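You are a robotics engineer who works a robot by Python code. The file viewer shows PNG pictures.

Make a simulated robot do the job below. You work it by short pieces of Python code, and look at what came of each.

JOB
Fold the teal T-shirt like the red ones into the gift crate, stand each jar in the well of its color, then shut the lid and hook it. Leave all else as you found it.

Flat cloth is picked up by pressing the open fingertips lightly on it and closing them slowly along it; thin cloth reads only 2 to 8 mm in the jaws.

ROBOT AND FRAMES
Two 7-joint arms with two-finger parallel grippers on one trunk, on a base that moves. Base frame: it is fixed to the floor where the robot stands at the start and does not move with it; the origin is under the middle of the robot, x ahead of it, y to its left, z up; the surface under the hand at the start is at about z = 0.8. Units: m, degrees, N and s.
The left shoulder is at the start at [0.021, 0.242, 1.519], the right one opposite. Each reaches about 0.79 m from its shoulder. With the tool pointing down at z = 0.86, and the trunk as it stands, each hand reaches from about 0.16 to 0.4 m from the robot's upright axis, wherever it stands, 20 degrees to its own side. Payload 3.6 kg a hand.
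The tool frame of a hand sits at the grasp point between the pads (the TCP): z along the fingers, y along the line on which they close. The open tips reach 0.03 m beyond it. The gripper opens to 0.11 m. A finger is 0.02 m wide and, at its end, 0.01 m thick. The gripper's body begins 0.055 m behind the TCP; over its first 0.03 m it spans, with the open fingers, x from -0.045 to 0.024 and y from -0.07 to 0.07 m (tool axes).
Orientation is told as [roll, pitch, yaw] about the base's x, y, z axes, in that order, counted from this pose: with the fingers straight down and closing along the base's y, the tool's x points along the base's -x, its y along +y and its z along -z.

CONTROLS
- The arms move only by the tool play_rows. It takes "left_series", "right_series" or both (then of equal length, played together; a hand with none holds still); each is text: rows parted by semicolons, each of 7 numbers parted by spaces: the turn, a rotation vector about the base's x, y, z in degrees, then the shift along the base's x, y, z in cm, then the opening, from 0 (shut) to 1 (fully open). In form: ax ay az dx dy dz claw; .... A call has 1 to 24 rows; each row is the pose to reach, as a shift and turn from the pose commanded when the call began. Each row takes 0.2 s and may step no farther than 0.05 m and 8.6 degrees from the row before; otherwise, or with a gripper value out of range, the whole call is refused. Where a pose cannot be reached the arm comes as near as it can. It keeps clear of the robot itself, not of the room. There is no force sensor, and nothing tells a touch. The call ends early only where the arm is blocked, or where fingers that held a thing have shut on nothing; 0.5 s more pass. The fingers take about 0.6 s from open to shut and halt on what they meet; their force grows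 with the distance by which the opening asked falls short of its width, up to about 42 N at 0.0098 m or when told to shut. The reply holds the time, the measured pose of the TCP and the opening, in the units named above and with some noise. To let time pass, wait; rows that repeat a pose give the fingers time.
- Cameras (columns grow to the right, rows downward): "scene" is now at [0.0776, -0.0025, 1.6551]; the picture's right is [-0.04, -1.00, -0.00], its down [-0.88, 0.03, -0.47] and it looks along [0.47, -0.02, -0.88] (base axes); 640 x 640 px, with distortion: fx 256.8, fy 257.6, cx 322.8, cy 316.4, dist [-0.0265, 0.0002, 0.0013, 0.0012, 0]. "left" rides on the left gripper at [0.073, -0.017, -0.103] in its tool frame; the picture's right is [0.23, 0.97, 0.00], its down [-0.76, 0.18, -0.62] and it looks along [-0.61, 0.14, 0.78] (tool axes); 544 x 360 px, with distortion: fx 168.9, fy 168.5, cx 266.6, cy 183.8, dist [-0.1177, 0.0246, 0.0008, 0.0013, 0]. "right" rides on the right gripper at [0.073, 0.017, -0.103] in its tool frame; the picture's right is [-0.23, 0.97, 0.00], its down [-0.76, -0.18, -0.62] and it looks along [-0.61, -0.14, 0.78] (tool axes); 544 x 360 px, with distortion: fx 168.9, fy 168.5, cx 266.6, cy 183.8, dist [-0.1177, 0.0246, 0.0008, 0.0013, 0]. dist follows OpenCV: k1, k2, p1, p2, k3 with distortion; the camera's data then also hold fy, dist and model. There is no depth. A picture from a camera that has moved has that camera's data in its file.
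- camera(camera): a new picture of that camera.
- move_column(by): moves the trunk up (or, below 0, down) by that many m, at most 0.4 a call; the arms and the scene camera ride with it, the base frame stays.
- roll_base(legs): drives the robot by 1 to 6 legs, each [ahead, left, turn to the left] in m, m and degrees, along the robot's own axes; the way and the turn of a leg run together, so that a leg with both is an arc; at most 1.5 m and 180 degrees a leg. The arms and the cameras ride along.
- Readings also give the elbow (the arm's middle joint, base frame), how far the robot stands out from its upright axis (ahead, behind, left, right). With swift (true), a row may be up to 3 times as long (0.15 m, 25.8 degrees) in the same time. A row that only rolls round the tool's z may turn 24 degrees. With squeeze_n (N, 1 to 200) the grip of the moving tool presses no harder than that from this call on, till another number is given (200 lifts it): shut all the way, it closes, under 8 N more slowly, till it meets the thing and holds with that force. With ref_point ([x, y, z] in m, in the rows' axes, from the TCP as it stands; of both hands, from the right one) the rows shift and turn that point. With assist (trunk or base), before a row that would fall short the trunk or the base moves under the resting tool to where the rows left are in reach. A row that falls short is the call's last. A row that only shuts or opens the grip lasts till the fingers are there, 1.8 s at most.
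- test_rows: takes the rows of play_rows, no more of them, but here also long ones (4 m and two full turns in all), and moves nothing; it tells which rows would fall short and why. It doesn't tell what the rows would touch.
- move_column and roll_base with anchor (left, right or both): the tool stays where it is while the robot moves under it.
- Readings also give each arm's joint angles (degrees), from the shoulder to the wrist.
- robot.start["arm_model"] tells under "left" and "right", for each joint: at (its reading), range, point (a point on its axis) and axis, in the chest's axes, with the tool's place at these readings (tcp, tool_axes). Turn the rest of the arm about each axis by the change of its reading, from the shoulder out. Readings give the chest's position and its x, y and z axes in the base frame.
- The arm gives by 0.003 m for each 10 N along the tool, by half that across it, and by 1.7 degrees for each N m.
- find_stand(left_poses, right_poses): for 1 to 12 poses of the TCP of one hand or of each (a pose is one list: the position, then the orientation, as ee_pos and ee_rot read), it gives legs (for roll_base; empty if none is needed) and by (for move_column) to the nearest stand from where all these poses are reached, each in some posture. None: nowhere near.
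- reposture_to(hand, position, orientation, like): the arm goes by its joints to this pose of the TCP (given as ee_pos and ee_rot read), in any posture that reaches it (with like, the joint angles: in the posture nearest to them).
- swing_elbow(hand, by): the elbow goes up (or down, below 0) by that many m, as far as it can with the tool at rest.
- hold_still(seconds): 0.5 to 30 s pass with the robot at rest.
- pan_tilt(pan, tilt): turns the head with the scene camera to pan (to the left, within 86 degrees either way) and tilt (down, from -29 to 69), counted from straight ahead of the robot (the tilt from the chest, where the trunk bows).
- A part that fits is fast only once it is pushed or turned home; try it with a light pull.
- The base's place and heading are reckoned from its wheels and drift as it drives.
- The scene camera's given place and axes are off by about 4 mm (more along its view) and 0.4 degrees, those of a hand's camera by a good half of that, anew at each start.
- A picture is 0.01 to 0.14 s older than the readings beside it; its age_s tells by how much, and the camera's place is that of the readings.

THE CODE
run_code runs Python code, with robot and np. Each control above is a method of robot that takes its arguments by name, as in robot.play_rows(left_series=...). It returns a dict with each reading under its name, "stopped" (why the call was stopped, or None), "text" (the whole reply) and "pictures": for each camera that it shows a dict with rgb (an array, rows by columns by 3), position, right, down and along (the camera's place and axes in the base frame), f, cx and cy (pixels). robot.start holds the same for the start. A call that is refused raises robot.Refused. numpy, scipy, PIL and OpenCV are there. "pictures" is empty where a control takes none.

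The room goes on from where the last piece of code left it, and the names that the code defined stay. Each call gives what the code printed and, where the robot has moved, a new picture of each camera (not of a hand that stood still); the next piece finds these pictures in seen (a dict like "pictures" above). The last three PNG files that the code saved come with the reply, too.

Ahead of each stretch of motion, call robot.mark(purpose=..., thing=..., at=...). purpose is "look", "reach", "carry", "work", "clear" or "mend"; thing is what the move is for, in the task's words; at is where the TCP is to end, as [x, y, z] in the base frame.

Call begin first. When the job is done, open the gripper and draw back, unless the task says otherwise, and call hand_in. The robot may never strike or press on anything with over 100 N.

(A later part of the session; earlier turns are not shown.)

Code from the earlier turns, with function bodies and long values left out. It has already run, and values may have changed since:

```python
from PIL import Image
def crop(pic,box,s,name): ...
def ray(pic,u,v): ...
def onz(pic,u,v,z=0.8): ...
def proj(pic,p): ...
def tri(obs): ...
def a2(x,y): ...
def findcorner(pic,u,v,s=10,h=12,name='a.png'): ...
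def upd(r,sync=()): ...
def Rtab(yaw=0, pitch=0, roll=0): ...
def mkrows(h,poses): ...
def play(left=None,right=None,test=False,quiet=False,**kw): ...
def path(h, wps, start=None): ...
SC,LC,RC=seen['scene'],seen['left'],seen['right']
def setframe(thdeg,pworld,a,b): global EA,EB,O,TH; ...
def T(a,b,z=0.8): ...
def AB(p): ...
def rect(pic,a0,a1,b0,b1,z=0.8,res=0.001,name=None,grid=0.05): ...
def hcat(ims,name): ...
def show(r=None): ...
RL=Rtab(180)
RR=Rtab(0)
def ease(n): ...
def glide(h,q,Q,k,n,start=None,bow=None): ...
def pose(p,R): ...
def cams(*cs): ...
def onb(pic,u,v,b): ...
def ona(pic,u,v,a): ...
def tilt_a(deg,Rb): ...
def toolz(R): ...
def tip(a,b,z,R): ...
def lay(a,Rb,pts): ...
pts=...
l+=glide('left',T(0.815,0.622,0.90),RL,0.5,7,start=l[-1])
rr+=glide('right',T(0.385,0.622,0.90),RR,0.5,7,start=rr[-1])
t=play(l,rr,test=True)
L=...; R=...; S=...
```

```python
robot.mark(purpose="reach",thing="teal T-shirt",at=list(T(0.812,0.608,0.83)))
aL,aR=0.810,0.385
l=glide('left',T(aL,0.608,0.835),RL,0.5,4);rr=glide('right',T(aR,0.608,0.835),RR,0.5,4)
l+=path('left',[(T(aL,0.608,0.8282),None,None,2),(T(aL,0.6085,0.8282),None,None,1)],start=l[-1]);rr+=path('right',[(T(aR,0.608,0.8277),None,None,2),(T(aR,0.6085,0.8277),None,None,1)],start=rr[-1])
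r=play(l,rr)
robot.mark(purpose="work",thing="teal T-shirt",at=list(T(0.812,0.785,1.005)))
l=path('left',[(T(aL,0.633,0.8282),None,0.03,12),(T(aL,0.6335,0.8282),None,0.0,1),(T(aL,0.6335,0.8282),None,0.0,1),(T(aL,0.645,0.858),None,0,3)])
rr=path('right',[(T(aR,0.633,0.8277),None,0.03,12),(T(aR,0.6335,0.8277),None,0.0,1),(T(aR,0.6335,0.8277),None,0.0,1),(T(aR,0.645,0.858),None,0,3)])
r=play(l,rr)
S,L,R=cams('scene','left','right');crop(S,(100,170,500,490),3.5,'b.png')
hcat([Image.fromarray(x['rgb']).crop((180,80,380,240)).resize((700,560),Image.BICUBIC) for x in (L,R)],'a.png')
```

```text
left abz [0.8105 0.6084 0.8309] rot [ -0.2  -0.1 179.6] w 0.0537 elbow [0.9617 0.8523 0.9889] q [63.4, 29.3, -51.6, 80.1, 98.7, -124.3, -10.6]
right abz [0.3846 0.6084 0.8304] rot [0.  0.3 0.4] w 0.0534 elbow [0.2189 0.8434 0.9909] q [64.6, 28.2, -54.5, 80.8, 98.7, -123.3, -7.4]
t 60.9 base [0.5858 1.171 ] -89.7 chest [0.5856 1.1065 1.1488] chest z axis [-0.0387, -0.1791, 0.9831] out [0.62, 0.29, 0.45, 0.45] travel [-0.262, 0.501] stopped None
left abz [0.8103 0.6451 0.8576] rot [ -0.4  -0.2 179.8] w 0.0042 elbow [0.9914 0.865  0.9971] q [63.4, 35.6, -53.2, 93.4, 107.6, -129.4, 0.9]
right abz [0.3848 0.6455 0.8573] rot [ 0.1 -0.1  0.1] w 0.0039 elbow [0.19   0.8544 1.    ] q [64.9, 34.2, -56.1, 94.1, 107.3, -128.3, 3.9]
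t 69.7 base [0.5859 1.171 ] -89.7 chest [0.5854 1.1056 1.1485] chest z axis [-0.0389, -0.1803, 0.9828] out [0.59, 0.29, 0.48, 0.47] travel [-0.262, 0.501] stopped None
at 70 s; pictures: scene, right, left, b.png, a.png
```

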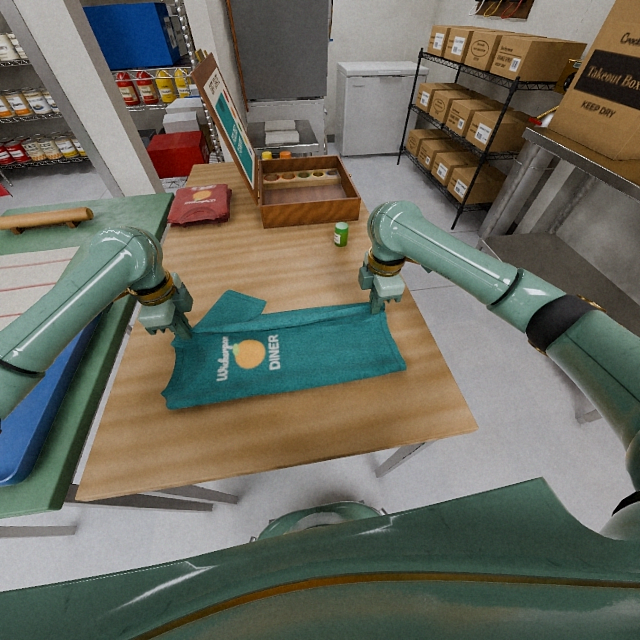

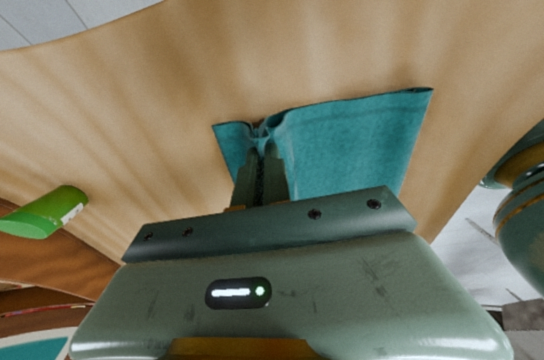

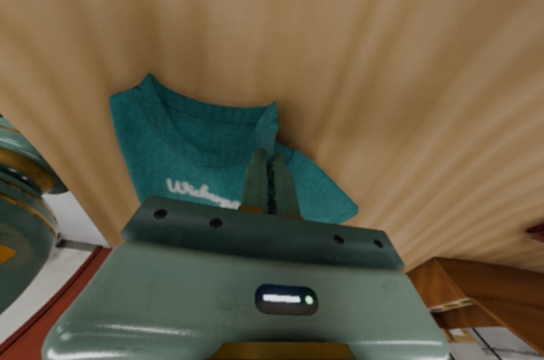

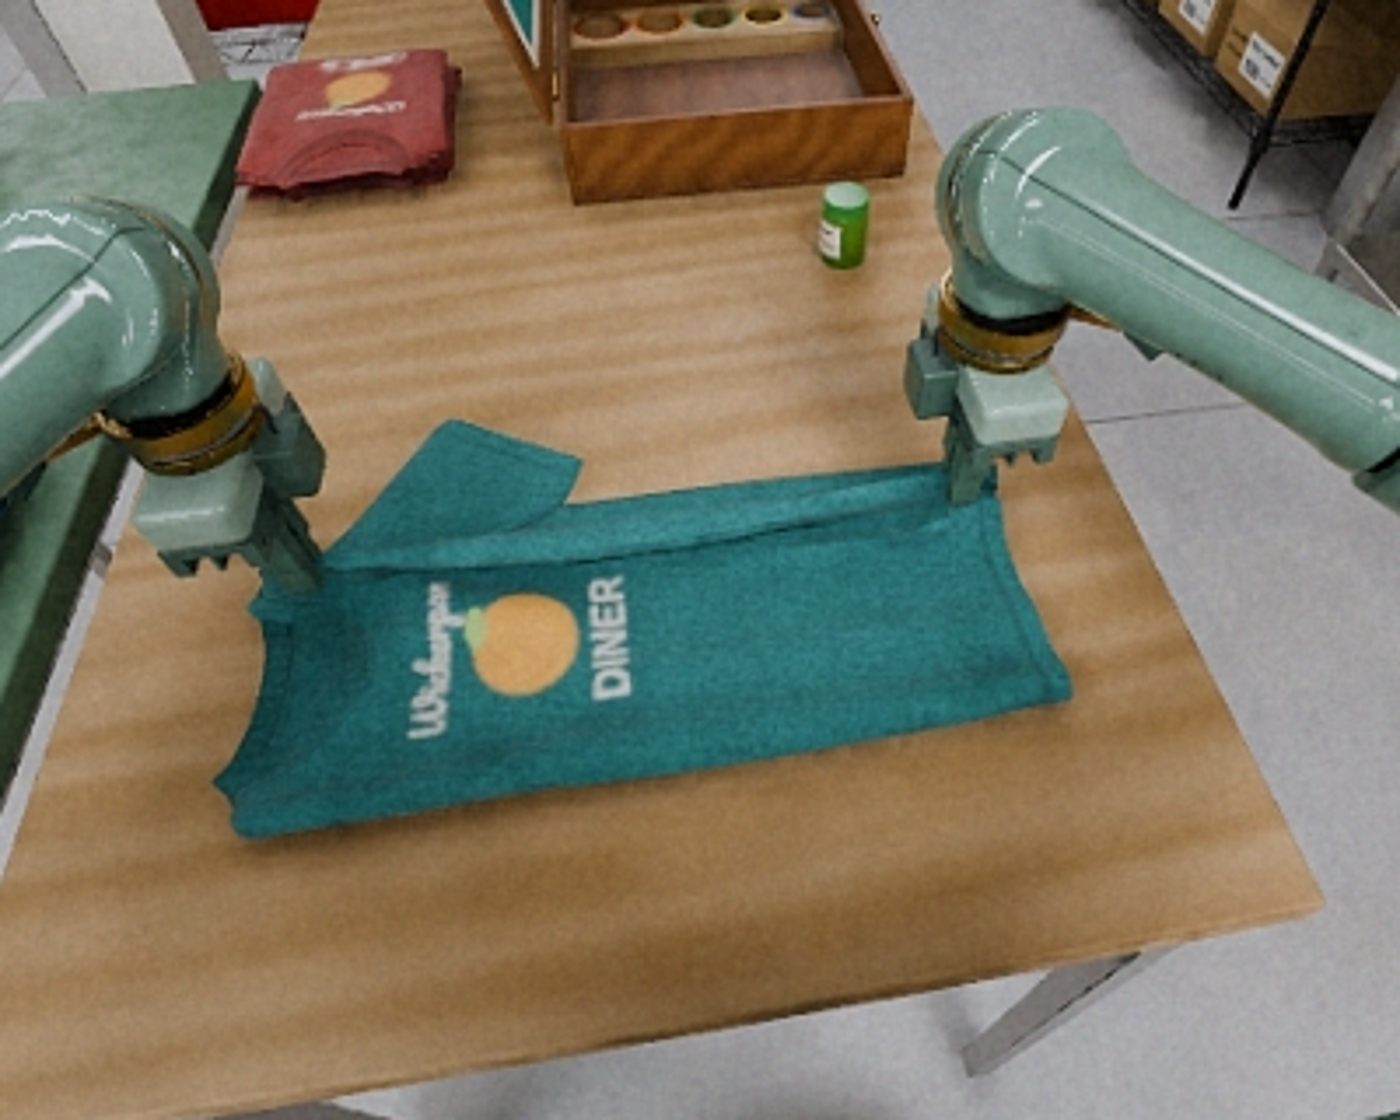

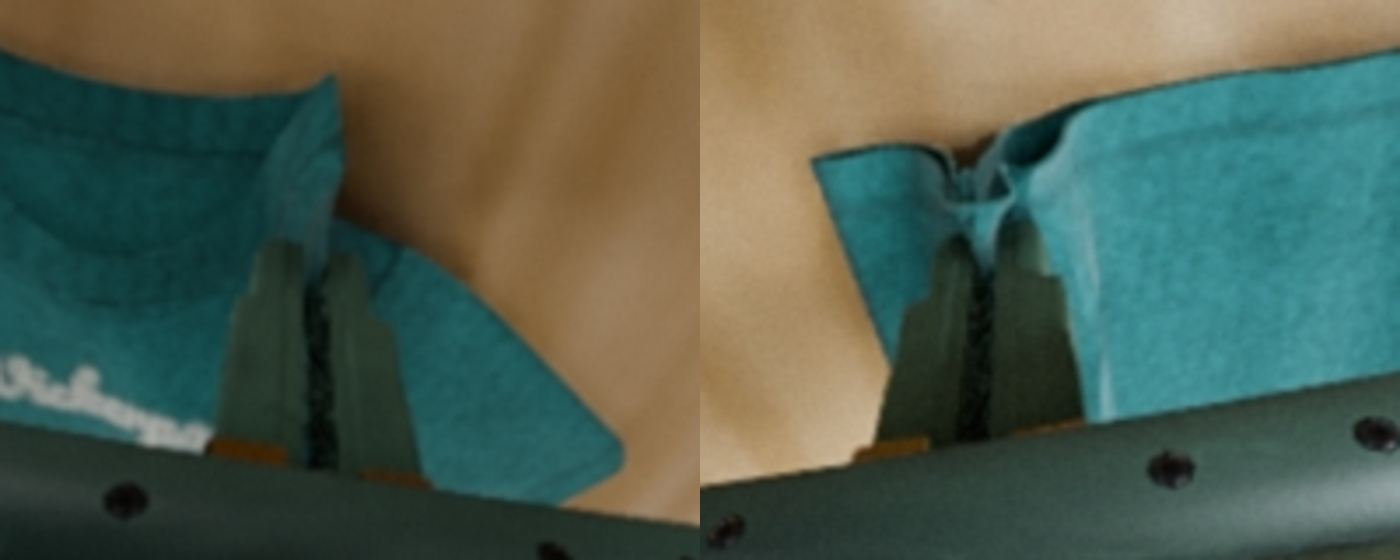

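```python
key=np.array([[0,0.645,0.828,0],[2,0.658,0.866,0],[4,0.686,0.907,0],[6,0.722,0.942,0],[8,0.756,0.963,0],[10,0.776,0.972,0]])
pts=[[np.interp(i,key[:,0],key[:,j]) for j in(1,2,3)] for i in range(1,11)]
l=lay(aL+0.002,RL,pts);rr=lay(aR-0.002,RR,pts)
t=play(l,rr,test=True)
if 'every row' in t['text']:
    r=play(l,rr)
    S,L,R=cams('scene','left','right');crop(S,(60,170,500,490),3.2,'b.png')
    hcat([Image.fromarray(x['rgb']).crop((180,60,380,220)).resize((700,560),Image.BICUBIC) for x in (L,R)],'a.png')
```

```text
every row is in reach
left abz [0.8126 0.7761 1.0017] rot [ -0.1   0.  180. ] w 0.0042 elbow [1.0659 0.8889 1.1111] q [87.3, 54.3, -64.7, 128.1, 143.1, -134.8, 32.4]
right abz [0.3824 0.7761 1.0009] rot [0.1 0.3 0.1] w 0.0039 elbow [0.1201 0.8686 1.116 ] q [89.9, 51.0, -68.0, 128.3, 142.1, -132.9, 35.5]
t 72.5 base [0.5859 1.171 ] -89.7 chest [0.5854 1.1058 1.1489] chest z axis [-0.0388, -0.1798, 0.9829] out [0.46, 0.29, 0.55, 0.54] travel [-0.262, 0.501] stopped None
at 73 s; pictures: scene, right, left, b.png, a.png
```

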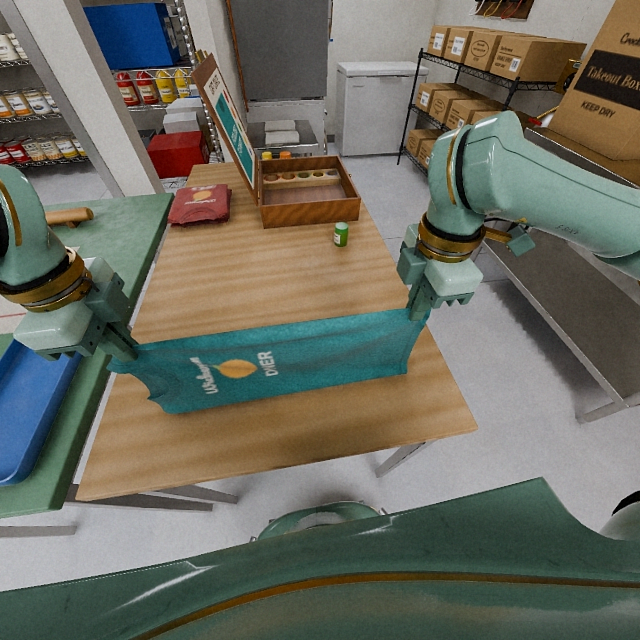

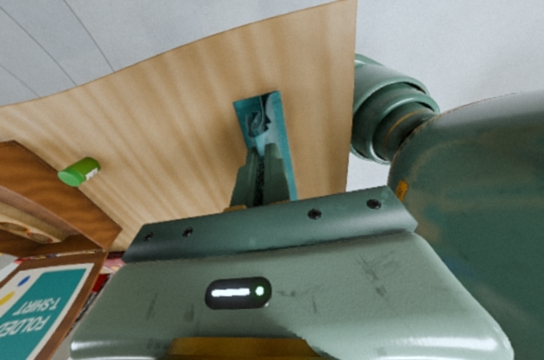

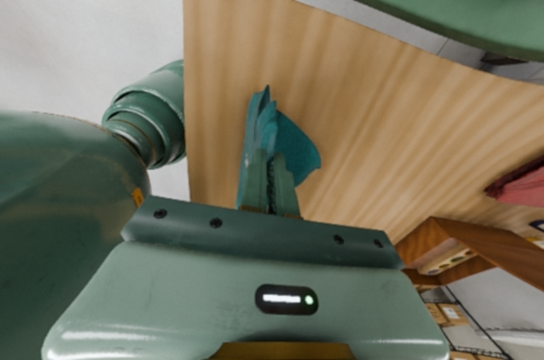

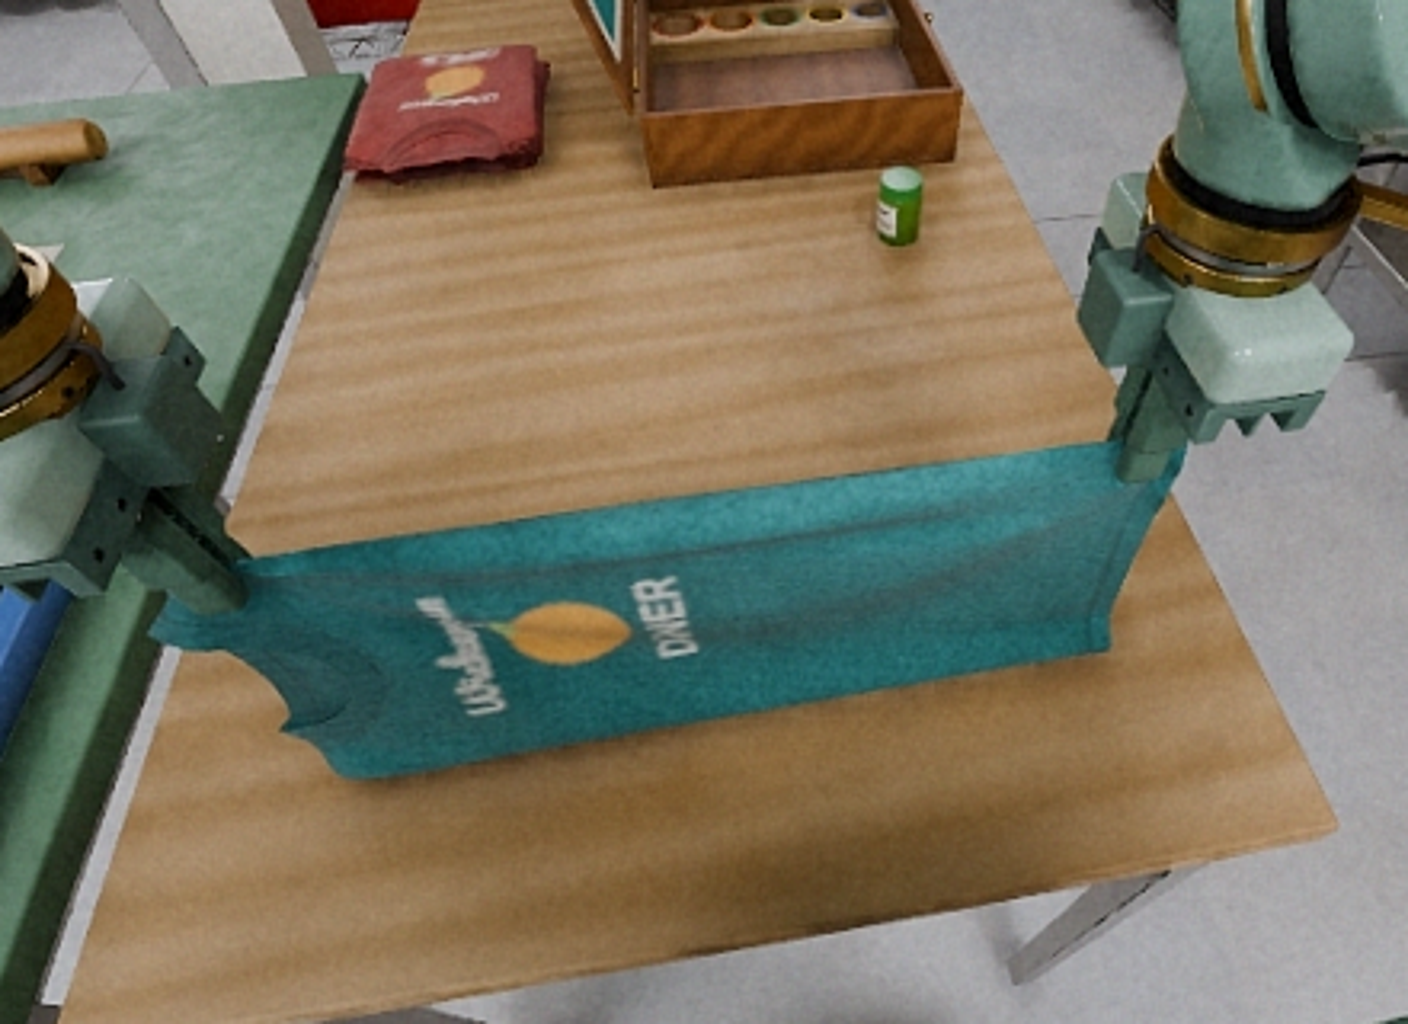

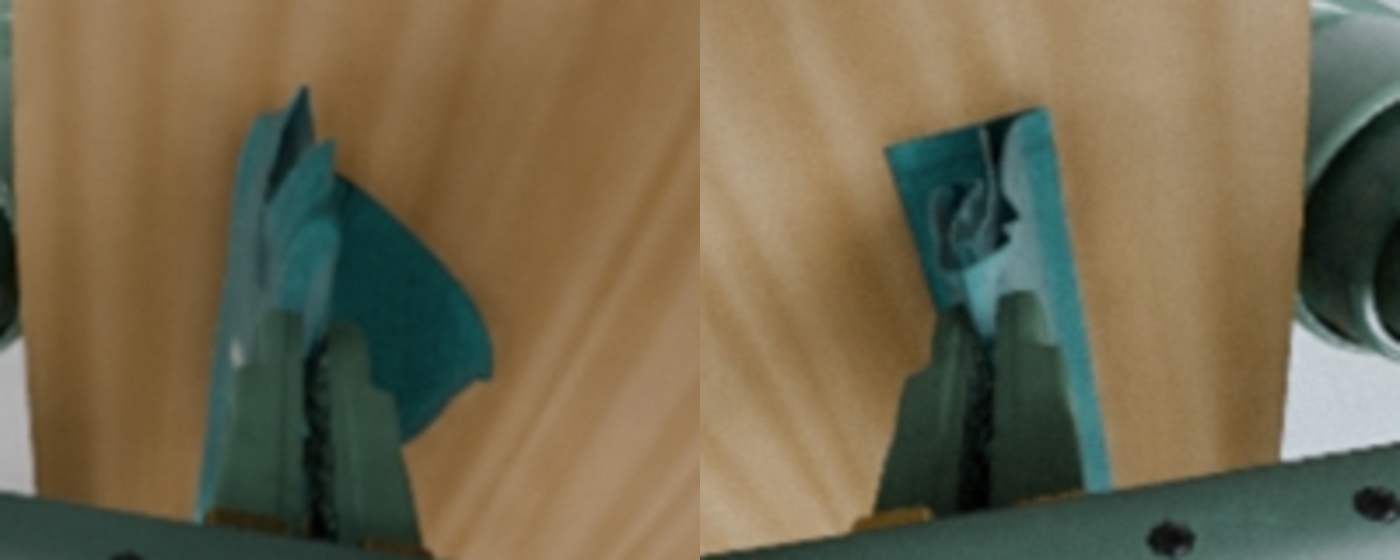

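```python
hcat([rect(L,0.6,0.9,0.58,0.85,z=0.804,res=0.0004),rect(R,0.3,0.6,0.58,0.85,z=0.804,res=0.0004)],'a.png')
im=L['rgb'][85:205,240:340].astype(float);im=np.clip((im/255)**0.6*255,0,255).astype(np.uint8)
Image.fromarray(im).resize((900,1080),Image.BICUBIC).save('b.png')
```

```text
at 73 s; pictures: a.png, b.png
```

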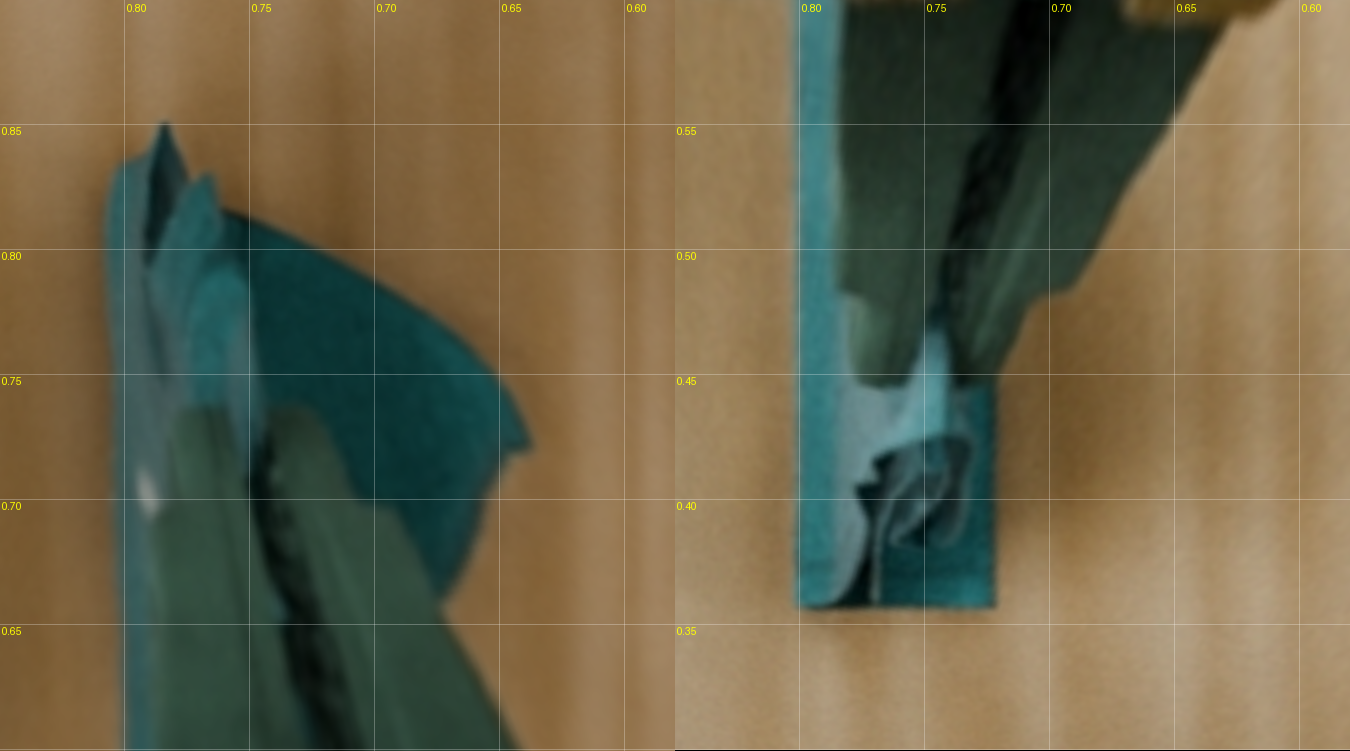

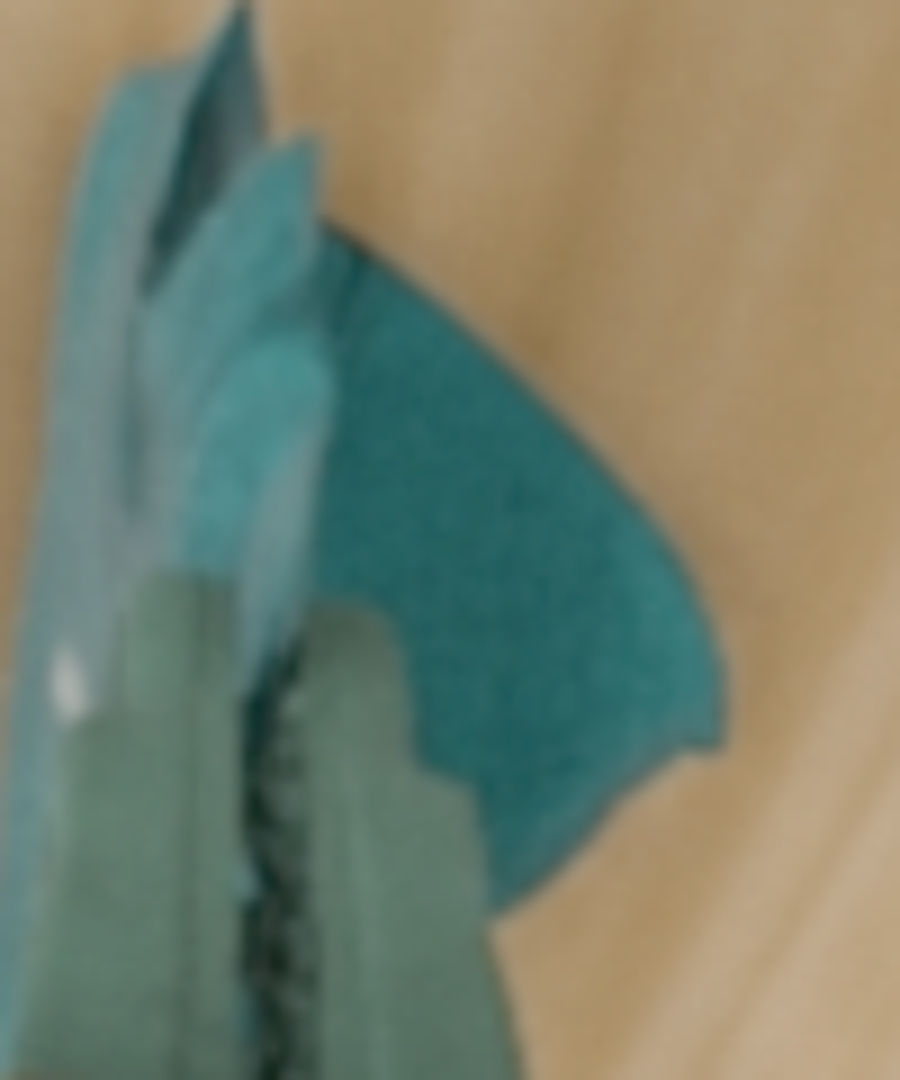

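```python
robot.mark(purpose="work",thing="teal T-shirt",at=list(T(0.812,0.62,0.84)))
pts=[[0.770,0.964,0],[0.760,0.951,0],[0.747,0.935,1],[0.733,0.917,3],[0.718,0.898,5],[0.703,0.879,8],[0.688,0.864,11],[0.671,0.855,14],[0.656,0.845,17],[0.644,0.833,20],[0.636,0.821,22.5],[0.633,0.813,24]]
l=lay(aL+0.002,RL,pts);rr=lay(aR-0.002,RR,pts)
pts2=[[0.632,0.815,23.5,0.2],[0.631,0.816,23,0.22],[0.629,0.817,22,0.22],[0.617,0.821,16,0.24],[0.606,0.833,10,0.26],[0.606,0.853,5,0.3],[0.62,0.875,1,0.35]]
l2=lay(aL+0.002,RL,pts2);rr2=lay(aR-0.002,RR,pts2)
t=play(l+l2,rr+rr2,test=True)
if 'every row' in t['text']:
    r=play(l,rr)
    S,L,R=cams('scene','left','right');crop(S,(100,170,500,490),3.5,'b.png')
    hcat([Image.fromarray(x['rgb']).crop((190,80,330,192)).resize((700,560),Image.BICUBIC) for x in (L,R)],'a.png')
```

```text
every row is in reach
left abz [0.8117 0.621  0.84  ] rot [ -24.2   -0.3 -180. ] w 0.0039 elbow [0.9215 0.8116 1.031 ] q [75.7, 21.9, -63.5, 54.7, 130.2, -143.4, -4.3]
right abz [0.3828 0.6211 0.8405] rot [24.1  0.1  0.1] w 0.0039 elbow [0.26   0.8053 1.031 ] q [75.9, 20.7, -64.7, 55.7, 130.6, -142.6, -1.7]
t 77.0 base [0.5859 1.171 ] -89.7 chest [0.5853 1.1055 1.1485] chest z axis [-0.039, -0.1803, 0.9828] out [0.68, 0.29, 0.41, 0.4] travel [-0.262, 0.501] stopped None
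at 77 s; pictures: scene, right, left, b.png, a.png
```

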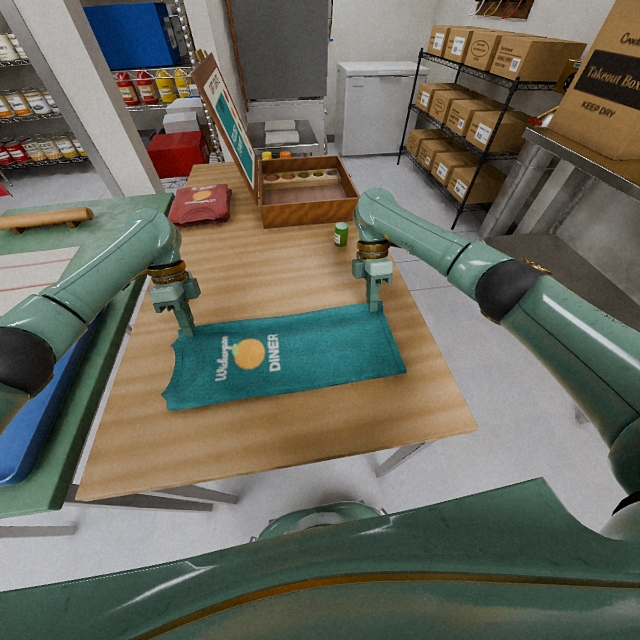

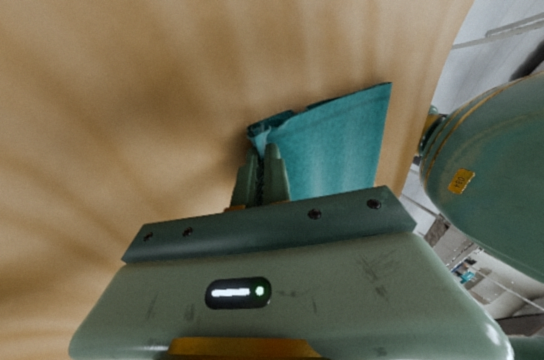

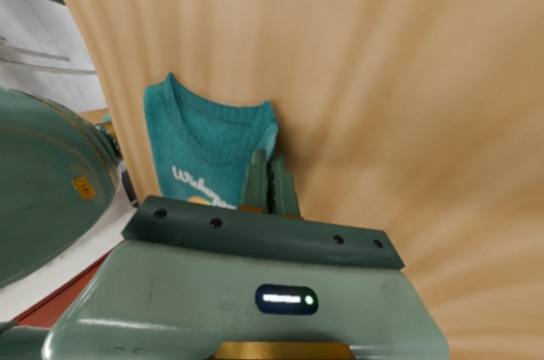

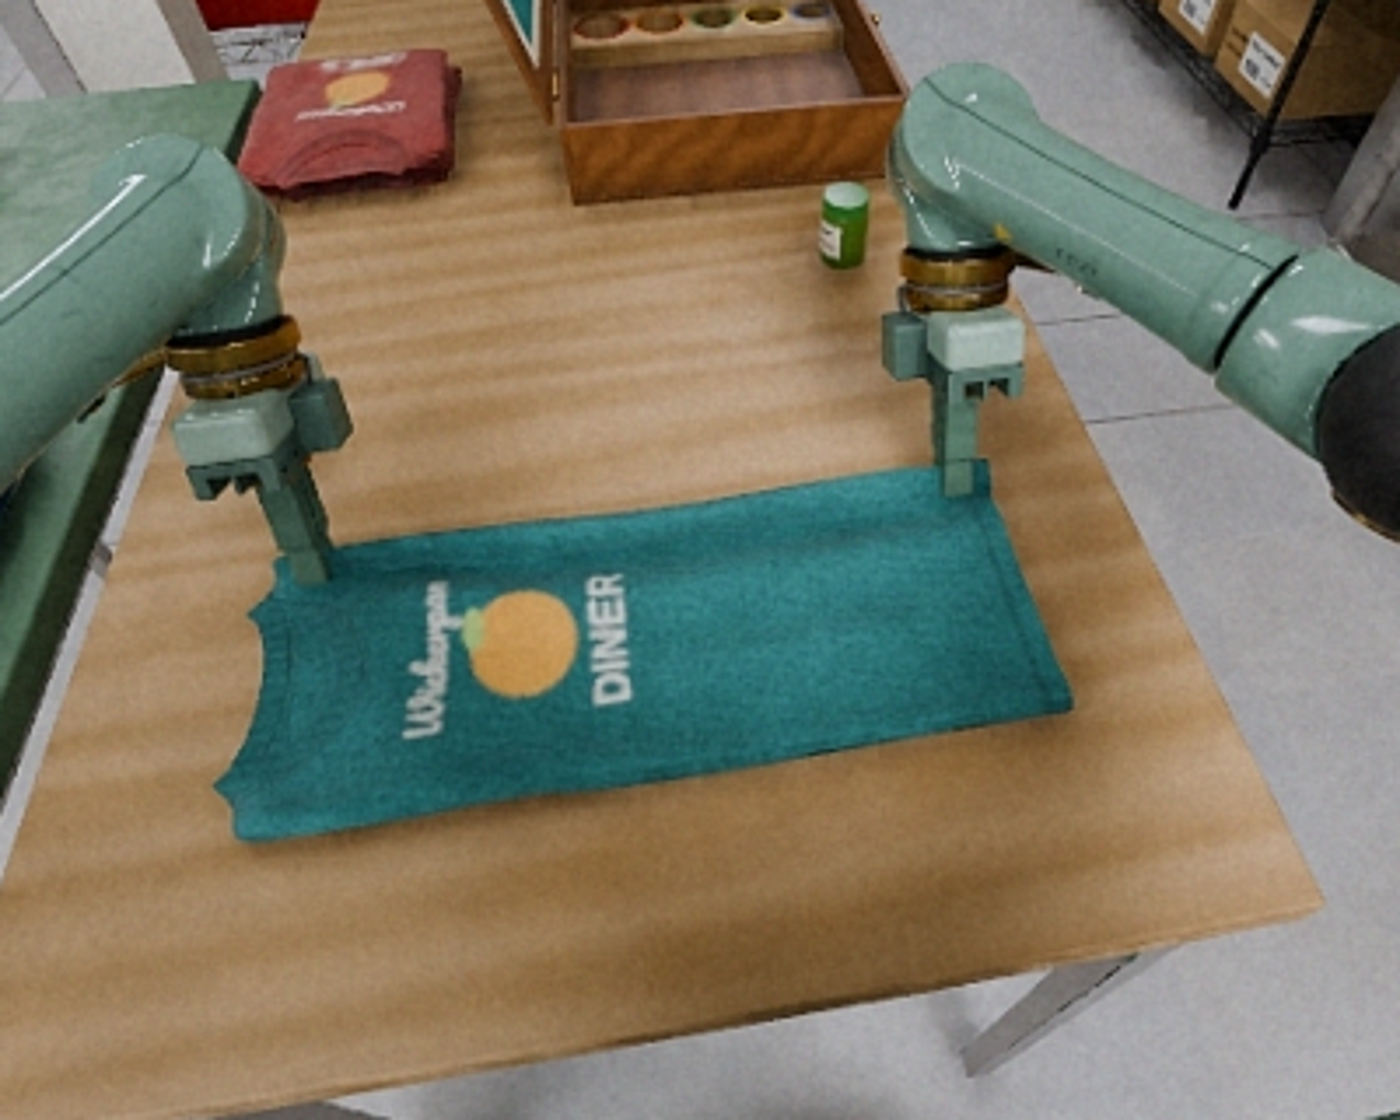

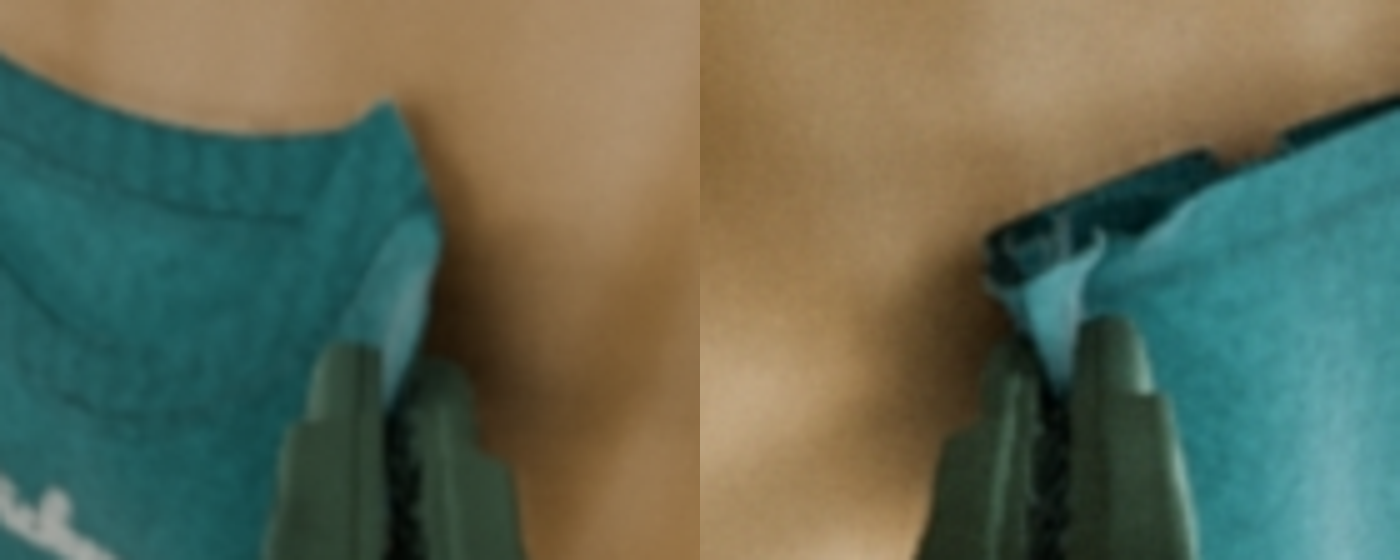

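```python
l3=l2+glide('left',T(0.586+0.069,0.615,0.93),RL,0.5,7,start=l2[-1]);rr3=rr2+glide('right',T(0.586-0.069,0.615,0.93),RR,0.5,7,start=rr2[-1])
t=play(l3,rr3,test=True)
l4=l3+path('left',[(T(0.655,0.59,0.83),None,None,1),(T(0.655,0.59,1.17),None,None,1),(T(0.655,0.80,0.86),None,None,1)],start=l3[-1])
rr4=rr3+path('right',[(T(0.517,0.59,0.83),None,None,1),(T(0.517,0.59,1.17),None,None,1),(T(0.517,0.80,0.86),None,None,1)],start=rr3[-1])
t=play(l4,rr4,test=True)
for u,v in((487,195),(482,199),(640,340),(548,412)): print(AB(onz(SC,u,v,0.9)),AB(onz(SC,u,v,0.2)))
print(AB(onz(SC,444,292,0)))
```

```text
every row is in reach
every row is in reach
[-0.6806 -0.2661  0.9   ] [-1.8257 -1.4998  0.2   ]
[-0.6215 -0.225   0.9   ] [-1.7128 -1.4211  0.2   ]
[-0.6579  0.7974  0.9   ] [-1.7824  0.5348  0.2   ]
[-0.1297  0.9642  0.9   ] [-0.7719  0.8539  0.2   ]
[-0.7592 -0.2849  0.    ]
at 77 s; pictures: scene
```

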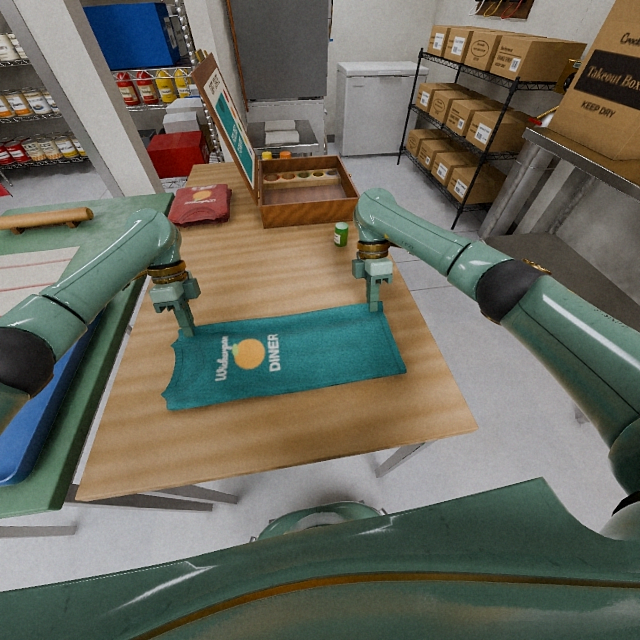

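```python
robot.mark(purpose="clear",thing="teal T-shirt",at=list(T(0.666,0.615,0.93)))
l3=l2+glide('left',T(0.586+0.08,0.615,0.93),RL,0.5,7,start=l2[-1]);rr3=rr2+glide('right',T(0.586-0.08,0.615,0.93),RR,0.5,7,start=rr2[-1])
r=play(l3,rr3)
S,L,R=cams('scene','left','right');crop(S,(100,170,500,490),3.5,'b.png')
hcat([rect(S,0.3,0.95,0.5,0.95,z=0.808),rect(L,0.3,0.95,0.5,0.9,z=0.808),rect(R,0.3,0.95,0.5,0.9,z=0.808)],'a.png')
```

```text
left abz [0.6659 0.6154 0.9298] rot [ -0.2   0.2 179.8] w 0.0549 elbow [0.8845 0.7932 1.055 ] q [81.4, 15.0, -64.3, 79.1, 116.8, -134.1, 16.0]
right abz [0.5058 0.6157 0.9297] rot [0.  0.2 0. ] w 0.0534 elbow [0.284  0.79   1.0571] q [81.9, 16.3, -65.3, 80.4, 117.0, -132.9, 16.4]
t 80.2 base [0.5859 1.171 ] -89.7 chest [0.5855 1.1055 1.1475] chest z axis [-0.0391, -0.1812, 0.9827] out [0.61, 0.29, 0.37, 0.38] travel [-0.262, 0.501] stopped None
at 80 s; pictures: scene, right, left, b.png, a.png
```

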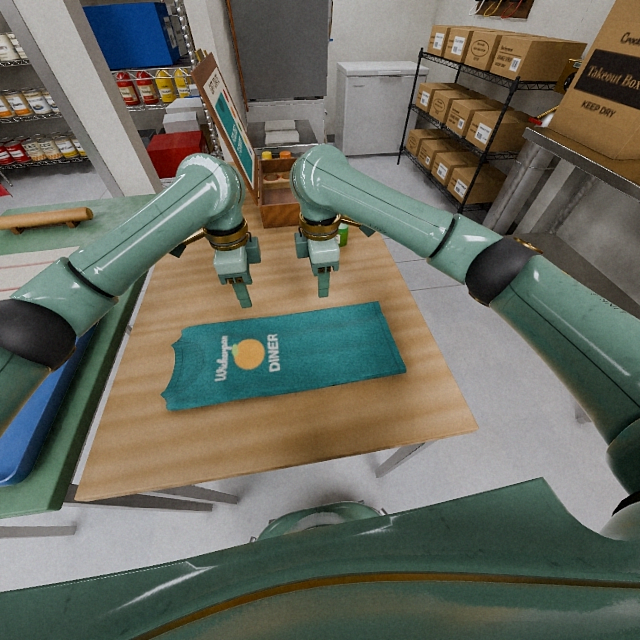

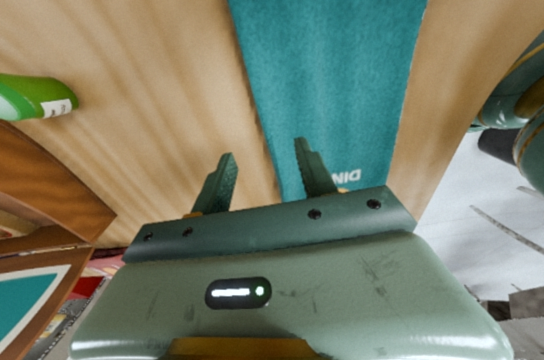

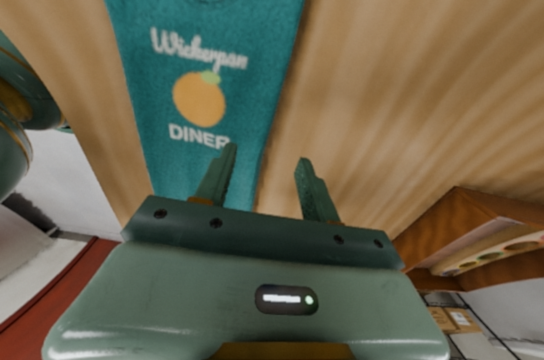

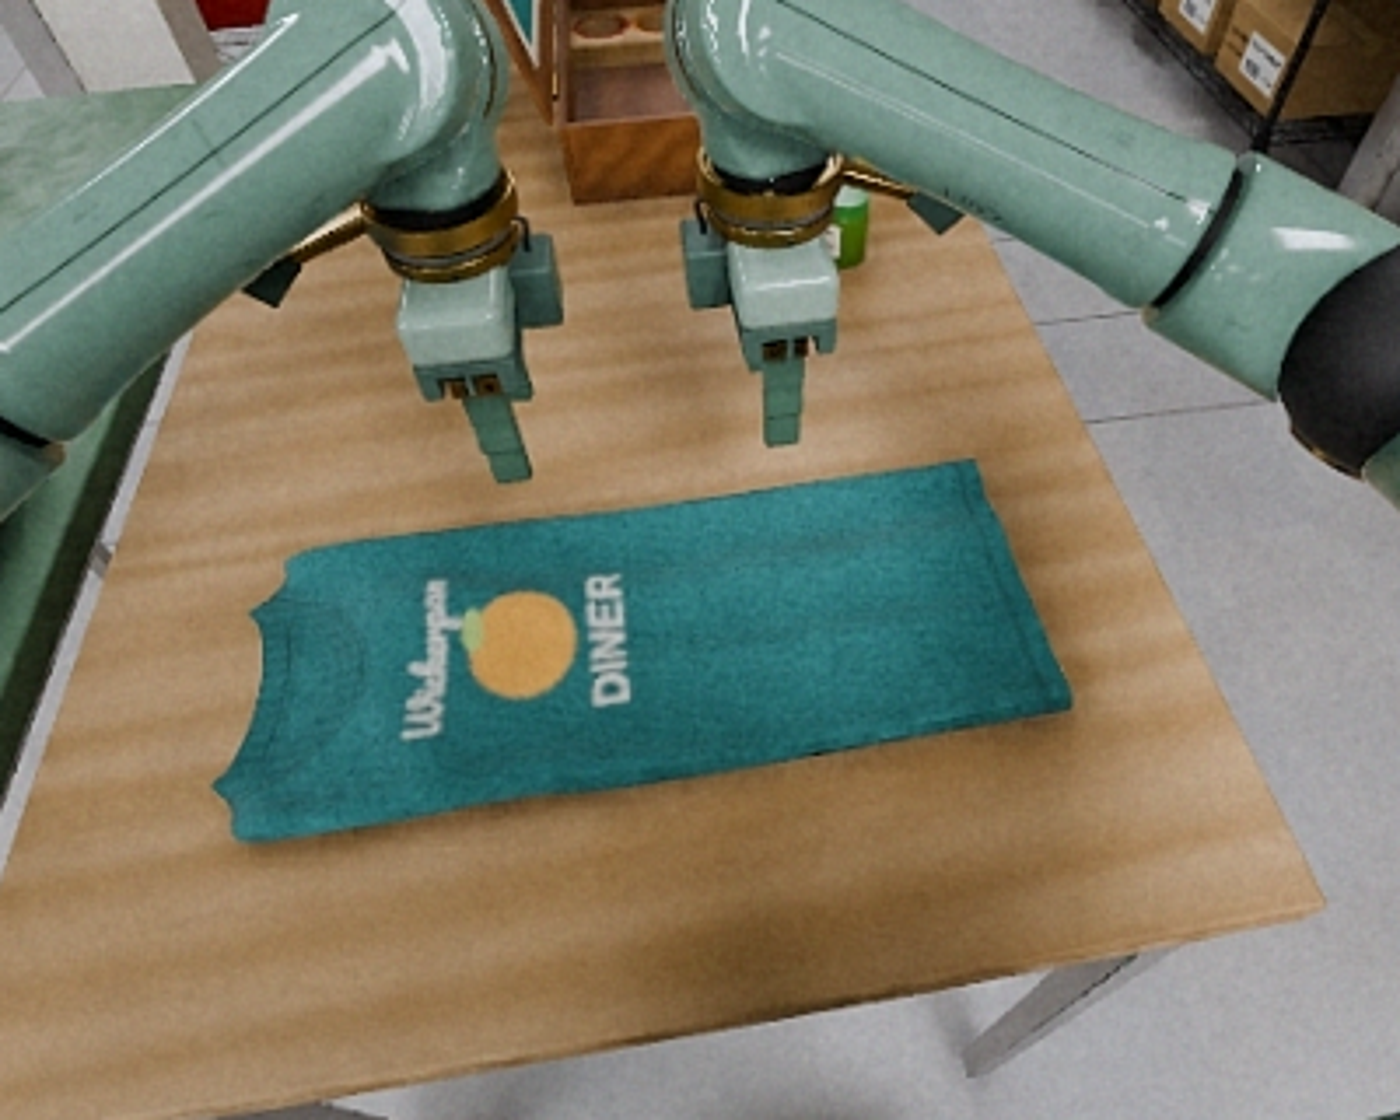

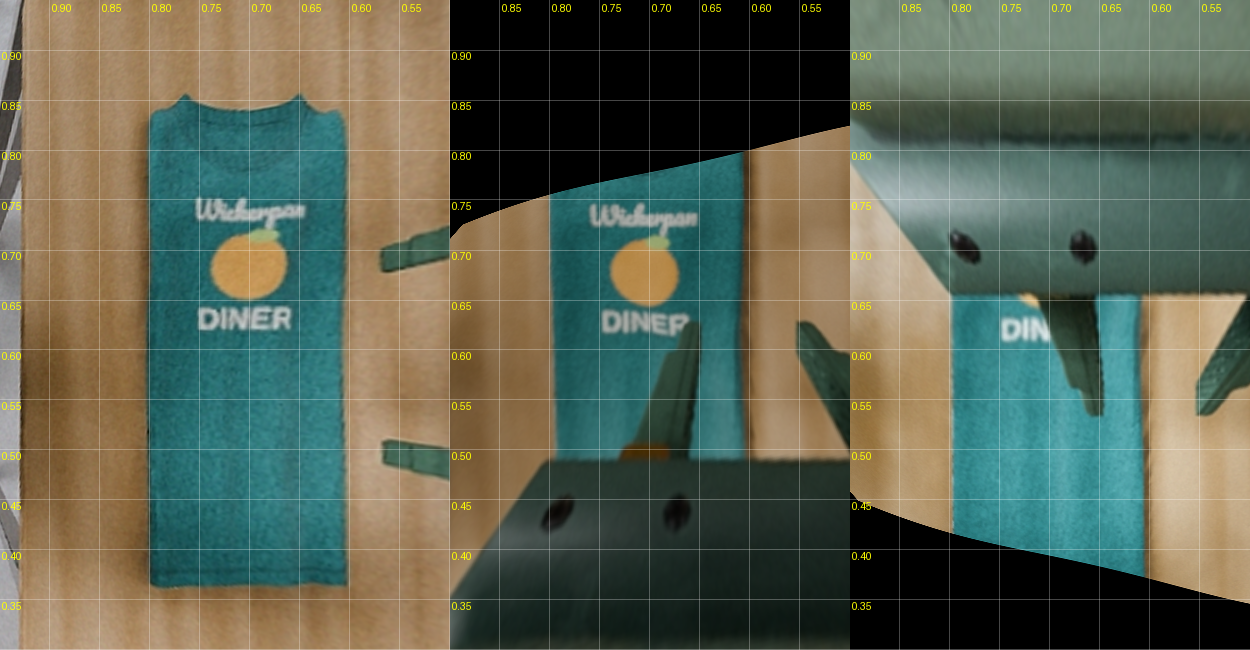

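```python
robot.mark(purpose="reach",thing="teal T-shirt",at=list(T(0.58,0.785,0.93)))
r=upd(robot.roll_base(legs=[[0,-0.31,0],[0,-0.402,89.5],[0,-0.21,0]]),('left','right'));show()
S,L,R=cams('scene','left','right')
hcat([rect(S,0.2,0.95,0.3,1.0,z=0.808),rect(L,0.2,0.95,0.55,0.95,z=0.808),rect(R,0.2,0.95,0.45,0.85,z=0.808)],'a.png')
```

```text
left abz [0.5769 0.7879 0.9303] rot [ -0.2   0.  -90.1] w 0.0549 elbow [0.3986 1.007  1.0538] q [81.3, 15.1, -64.1, 79.3, 116.7, -133.9, 15.9]
right abz [0.5768 0.6275 0.9299] rot [ 0.   0.1 90.2] w 0.0534 elbow [0.4029 0.4057 1.057 ] q [81.8, 16.3, -65.3, 80.4, 117.0, -132.8, 16.4]
t 87.8 base [0.0178 0.7067] 0.3 chest [0.0872 0.7066 1.1479] chest z axis [0.1811, -0.0394, 0.9827] out [0.61, 0.28, 0.37, 0.38] travel [-0.261, 0.502] stopped None
at 88 s; pictures: scene, right, left, a.png
```

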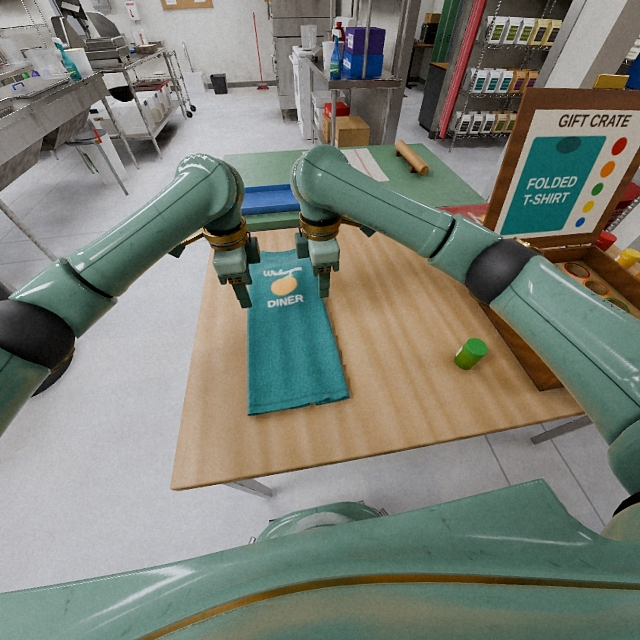

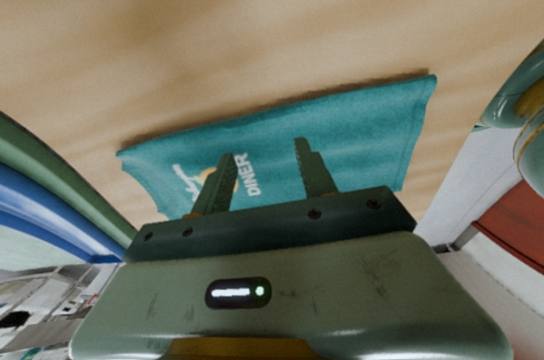

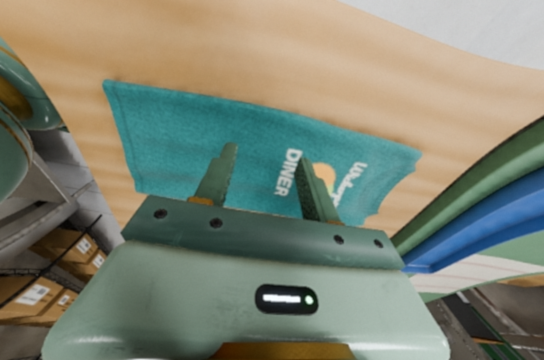

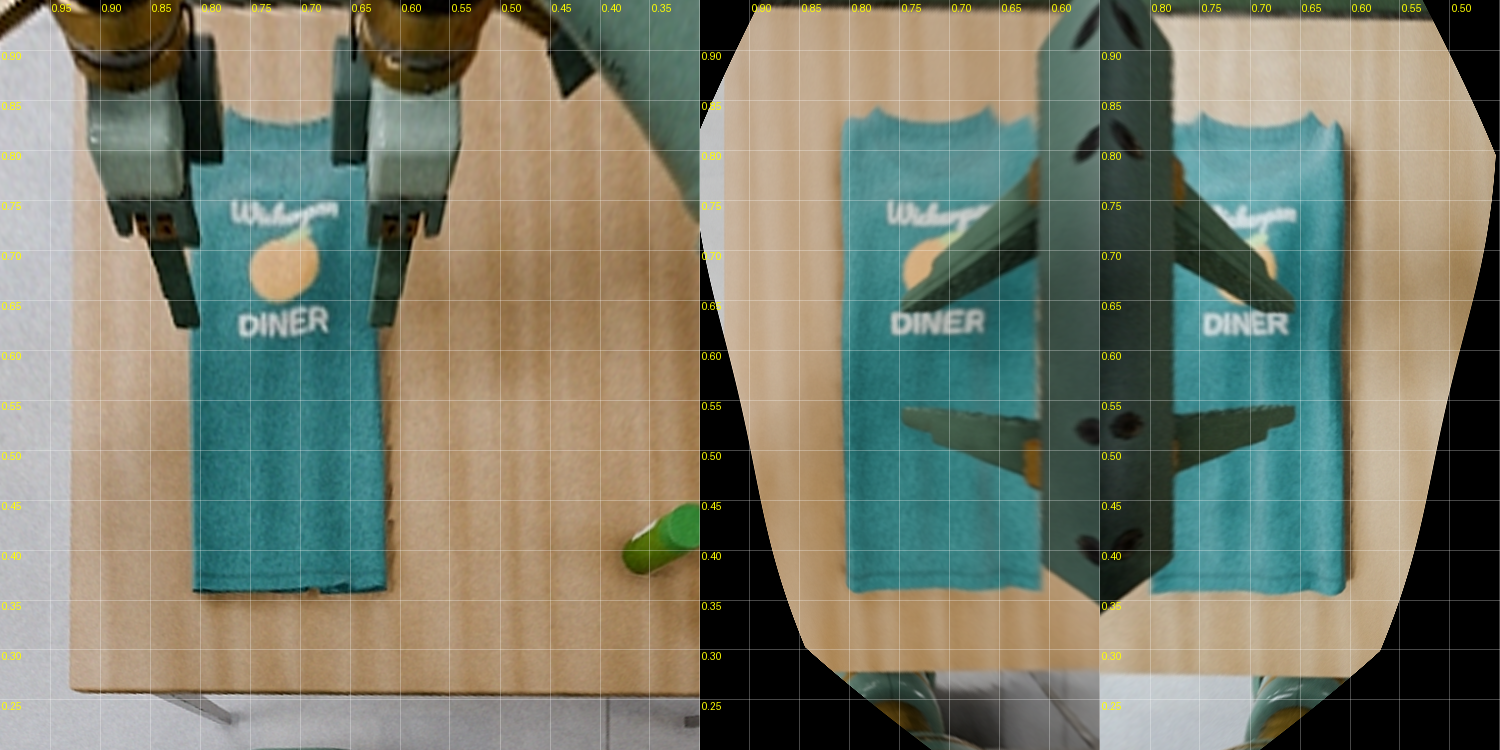

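```python
RL=Rtab(-90);RR=Rtab(90)
bL,bR=0.778,0.637
robot.mark(purpose="reach",thing="teal T-shirt",at=list(T(0.598,bL,0.83)))
l=glide('left',T(0.598,bL,0.842),RL,0.55,5);rr=glide('right',T(0.598,bR,0.842),RR,0.55,5)
l+=path('left',[(T(0.598,bL,0.829),None,None,3)],start=l[-1]);rr+=path('right',[(T(0.598,bR,0.8285),None,None,3)],start=rr[-1])
t=play(l,rr,test=True)
r=play(l,rr)
S,L,R=cams('scene','left','right');crop(S,(170,190,430,450),4,'b.png')
hcat([Image.fromarray(x['rgb']).crop((180,80,380,240)).resize((700,560),Image.BICUBIC) for x in (L,R)],'a.png')
```

```text
every row is in reach
left abz [0.5977 0.7783 0.8326] rot [  0.1  -0.1 -90.1] w 0.06 elbow [0.3838 0.9729 1.004 ] q [71.4, 8.6, -61.4, 65.6, 94.5, -119.6, -2.6]
right abz [0.5979 0.6377 0.832 ] rot [-0.1  0.4 90.2] w 0.0603 elbow [0.3881 0.4405 1.0059] q [71.9, 9.8, -62.7, 66.5, 95.5, -119.3, -1.5]
t 90.0 base [0.0178 0.7067] 0.3 chest [0.0861 0.7071 1.1479] chest z axis [0.18, -0.0385, 0.9829] out [0.63, 0.28, 0.34, 0.35] travel [-0.261, 0.502] stopped None
at 90 s; pictures: scene, right, left, b.png, a.png
```

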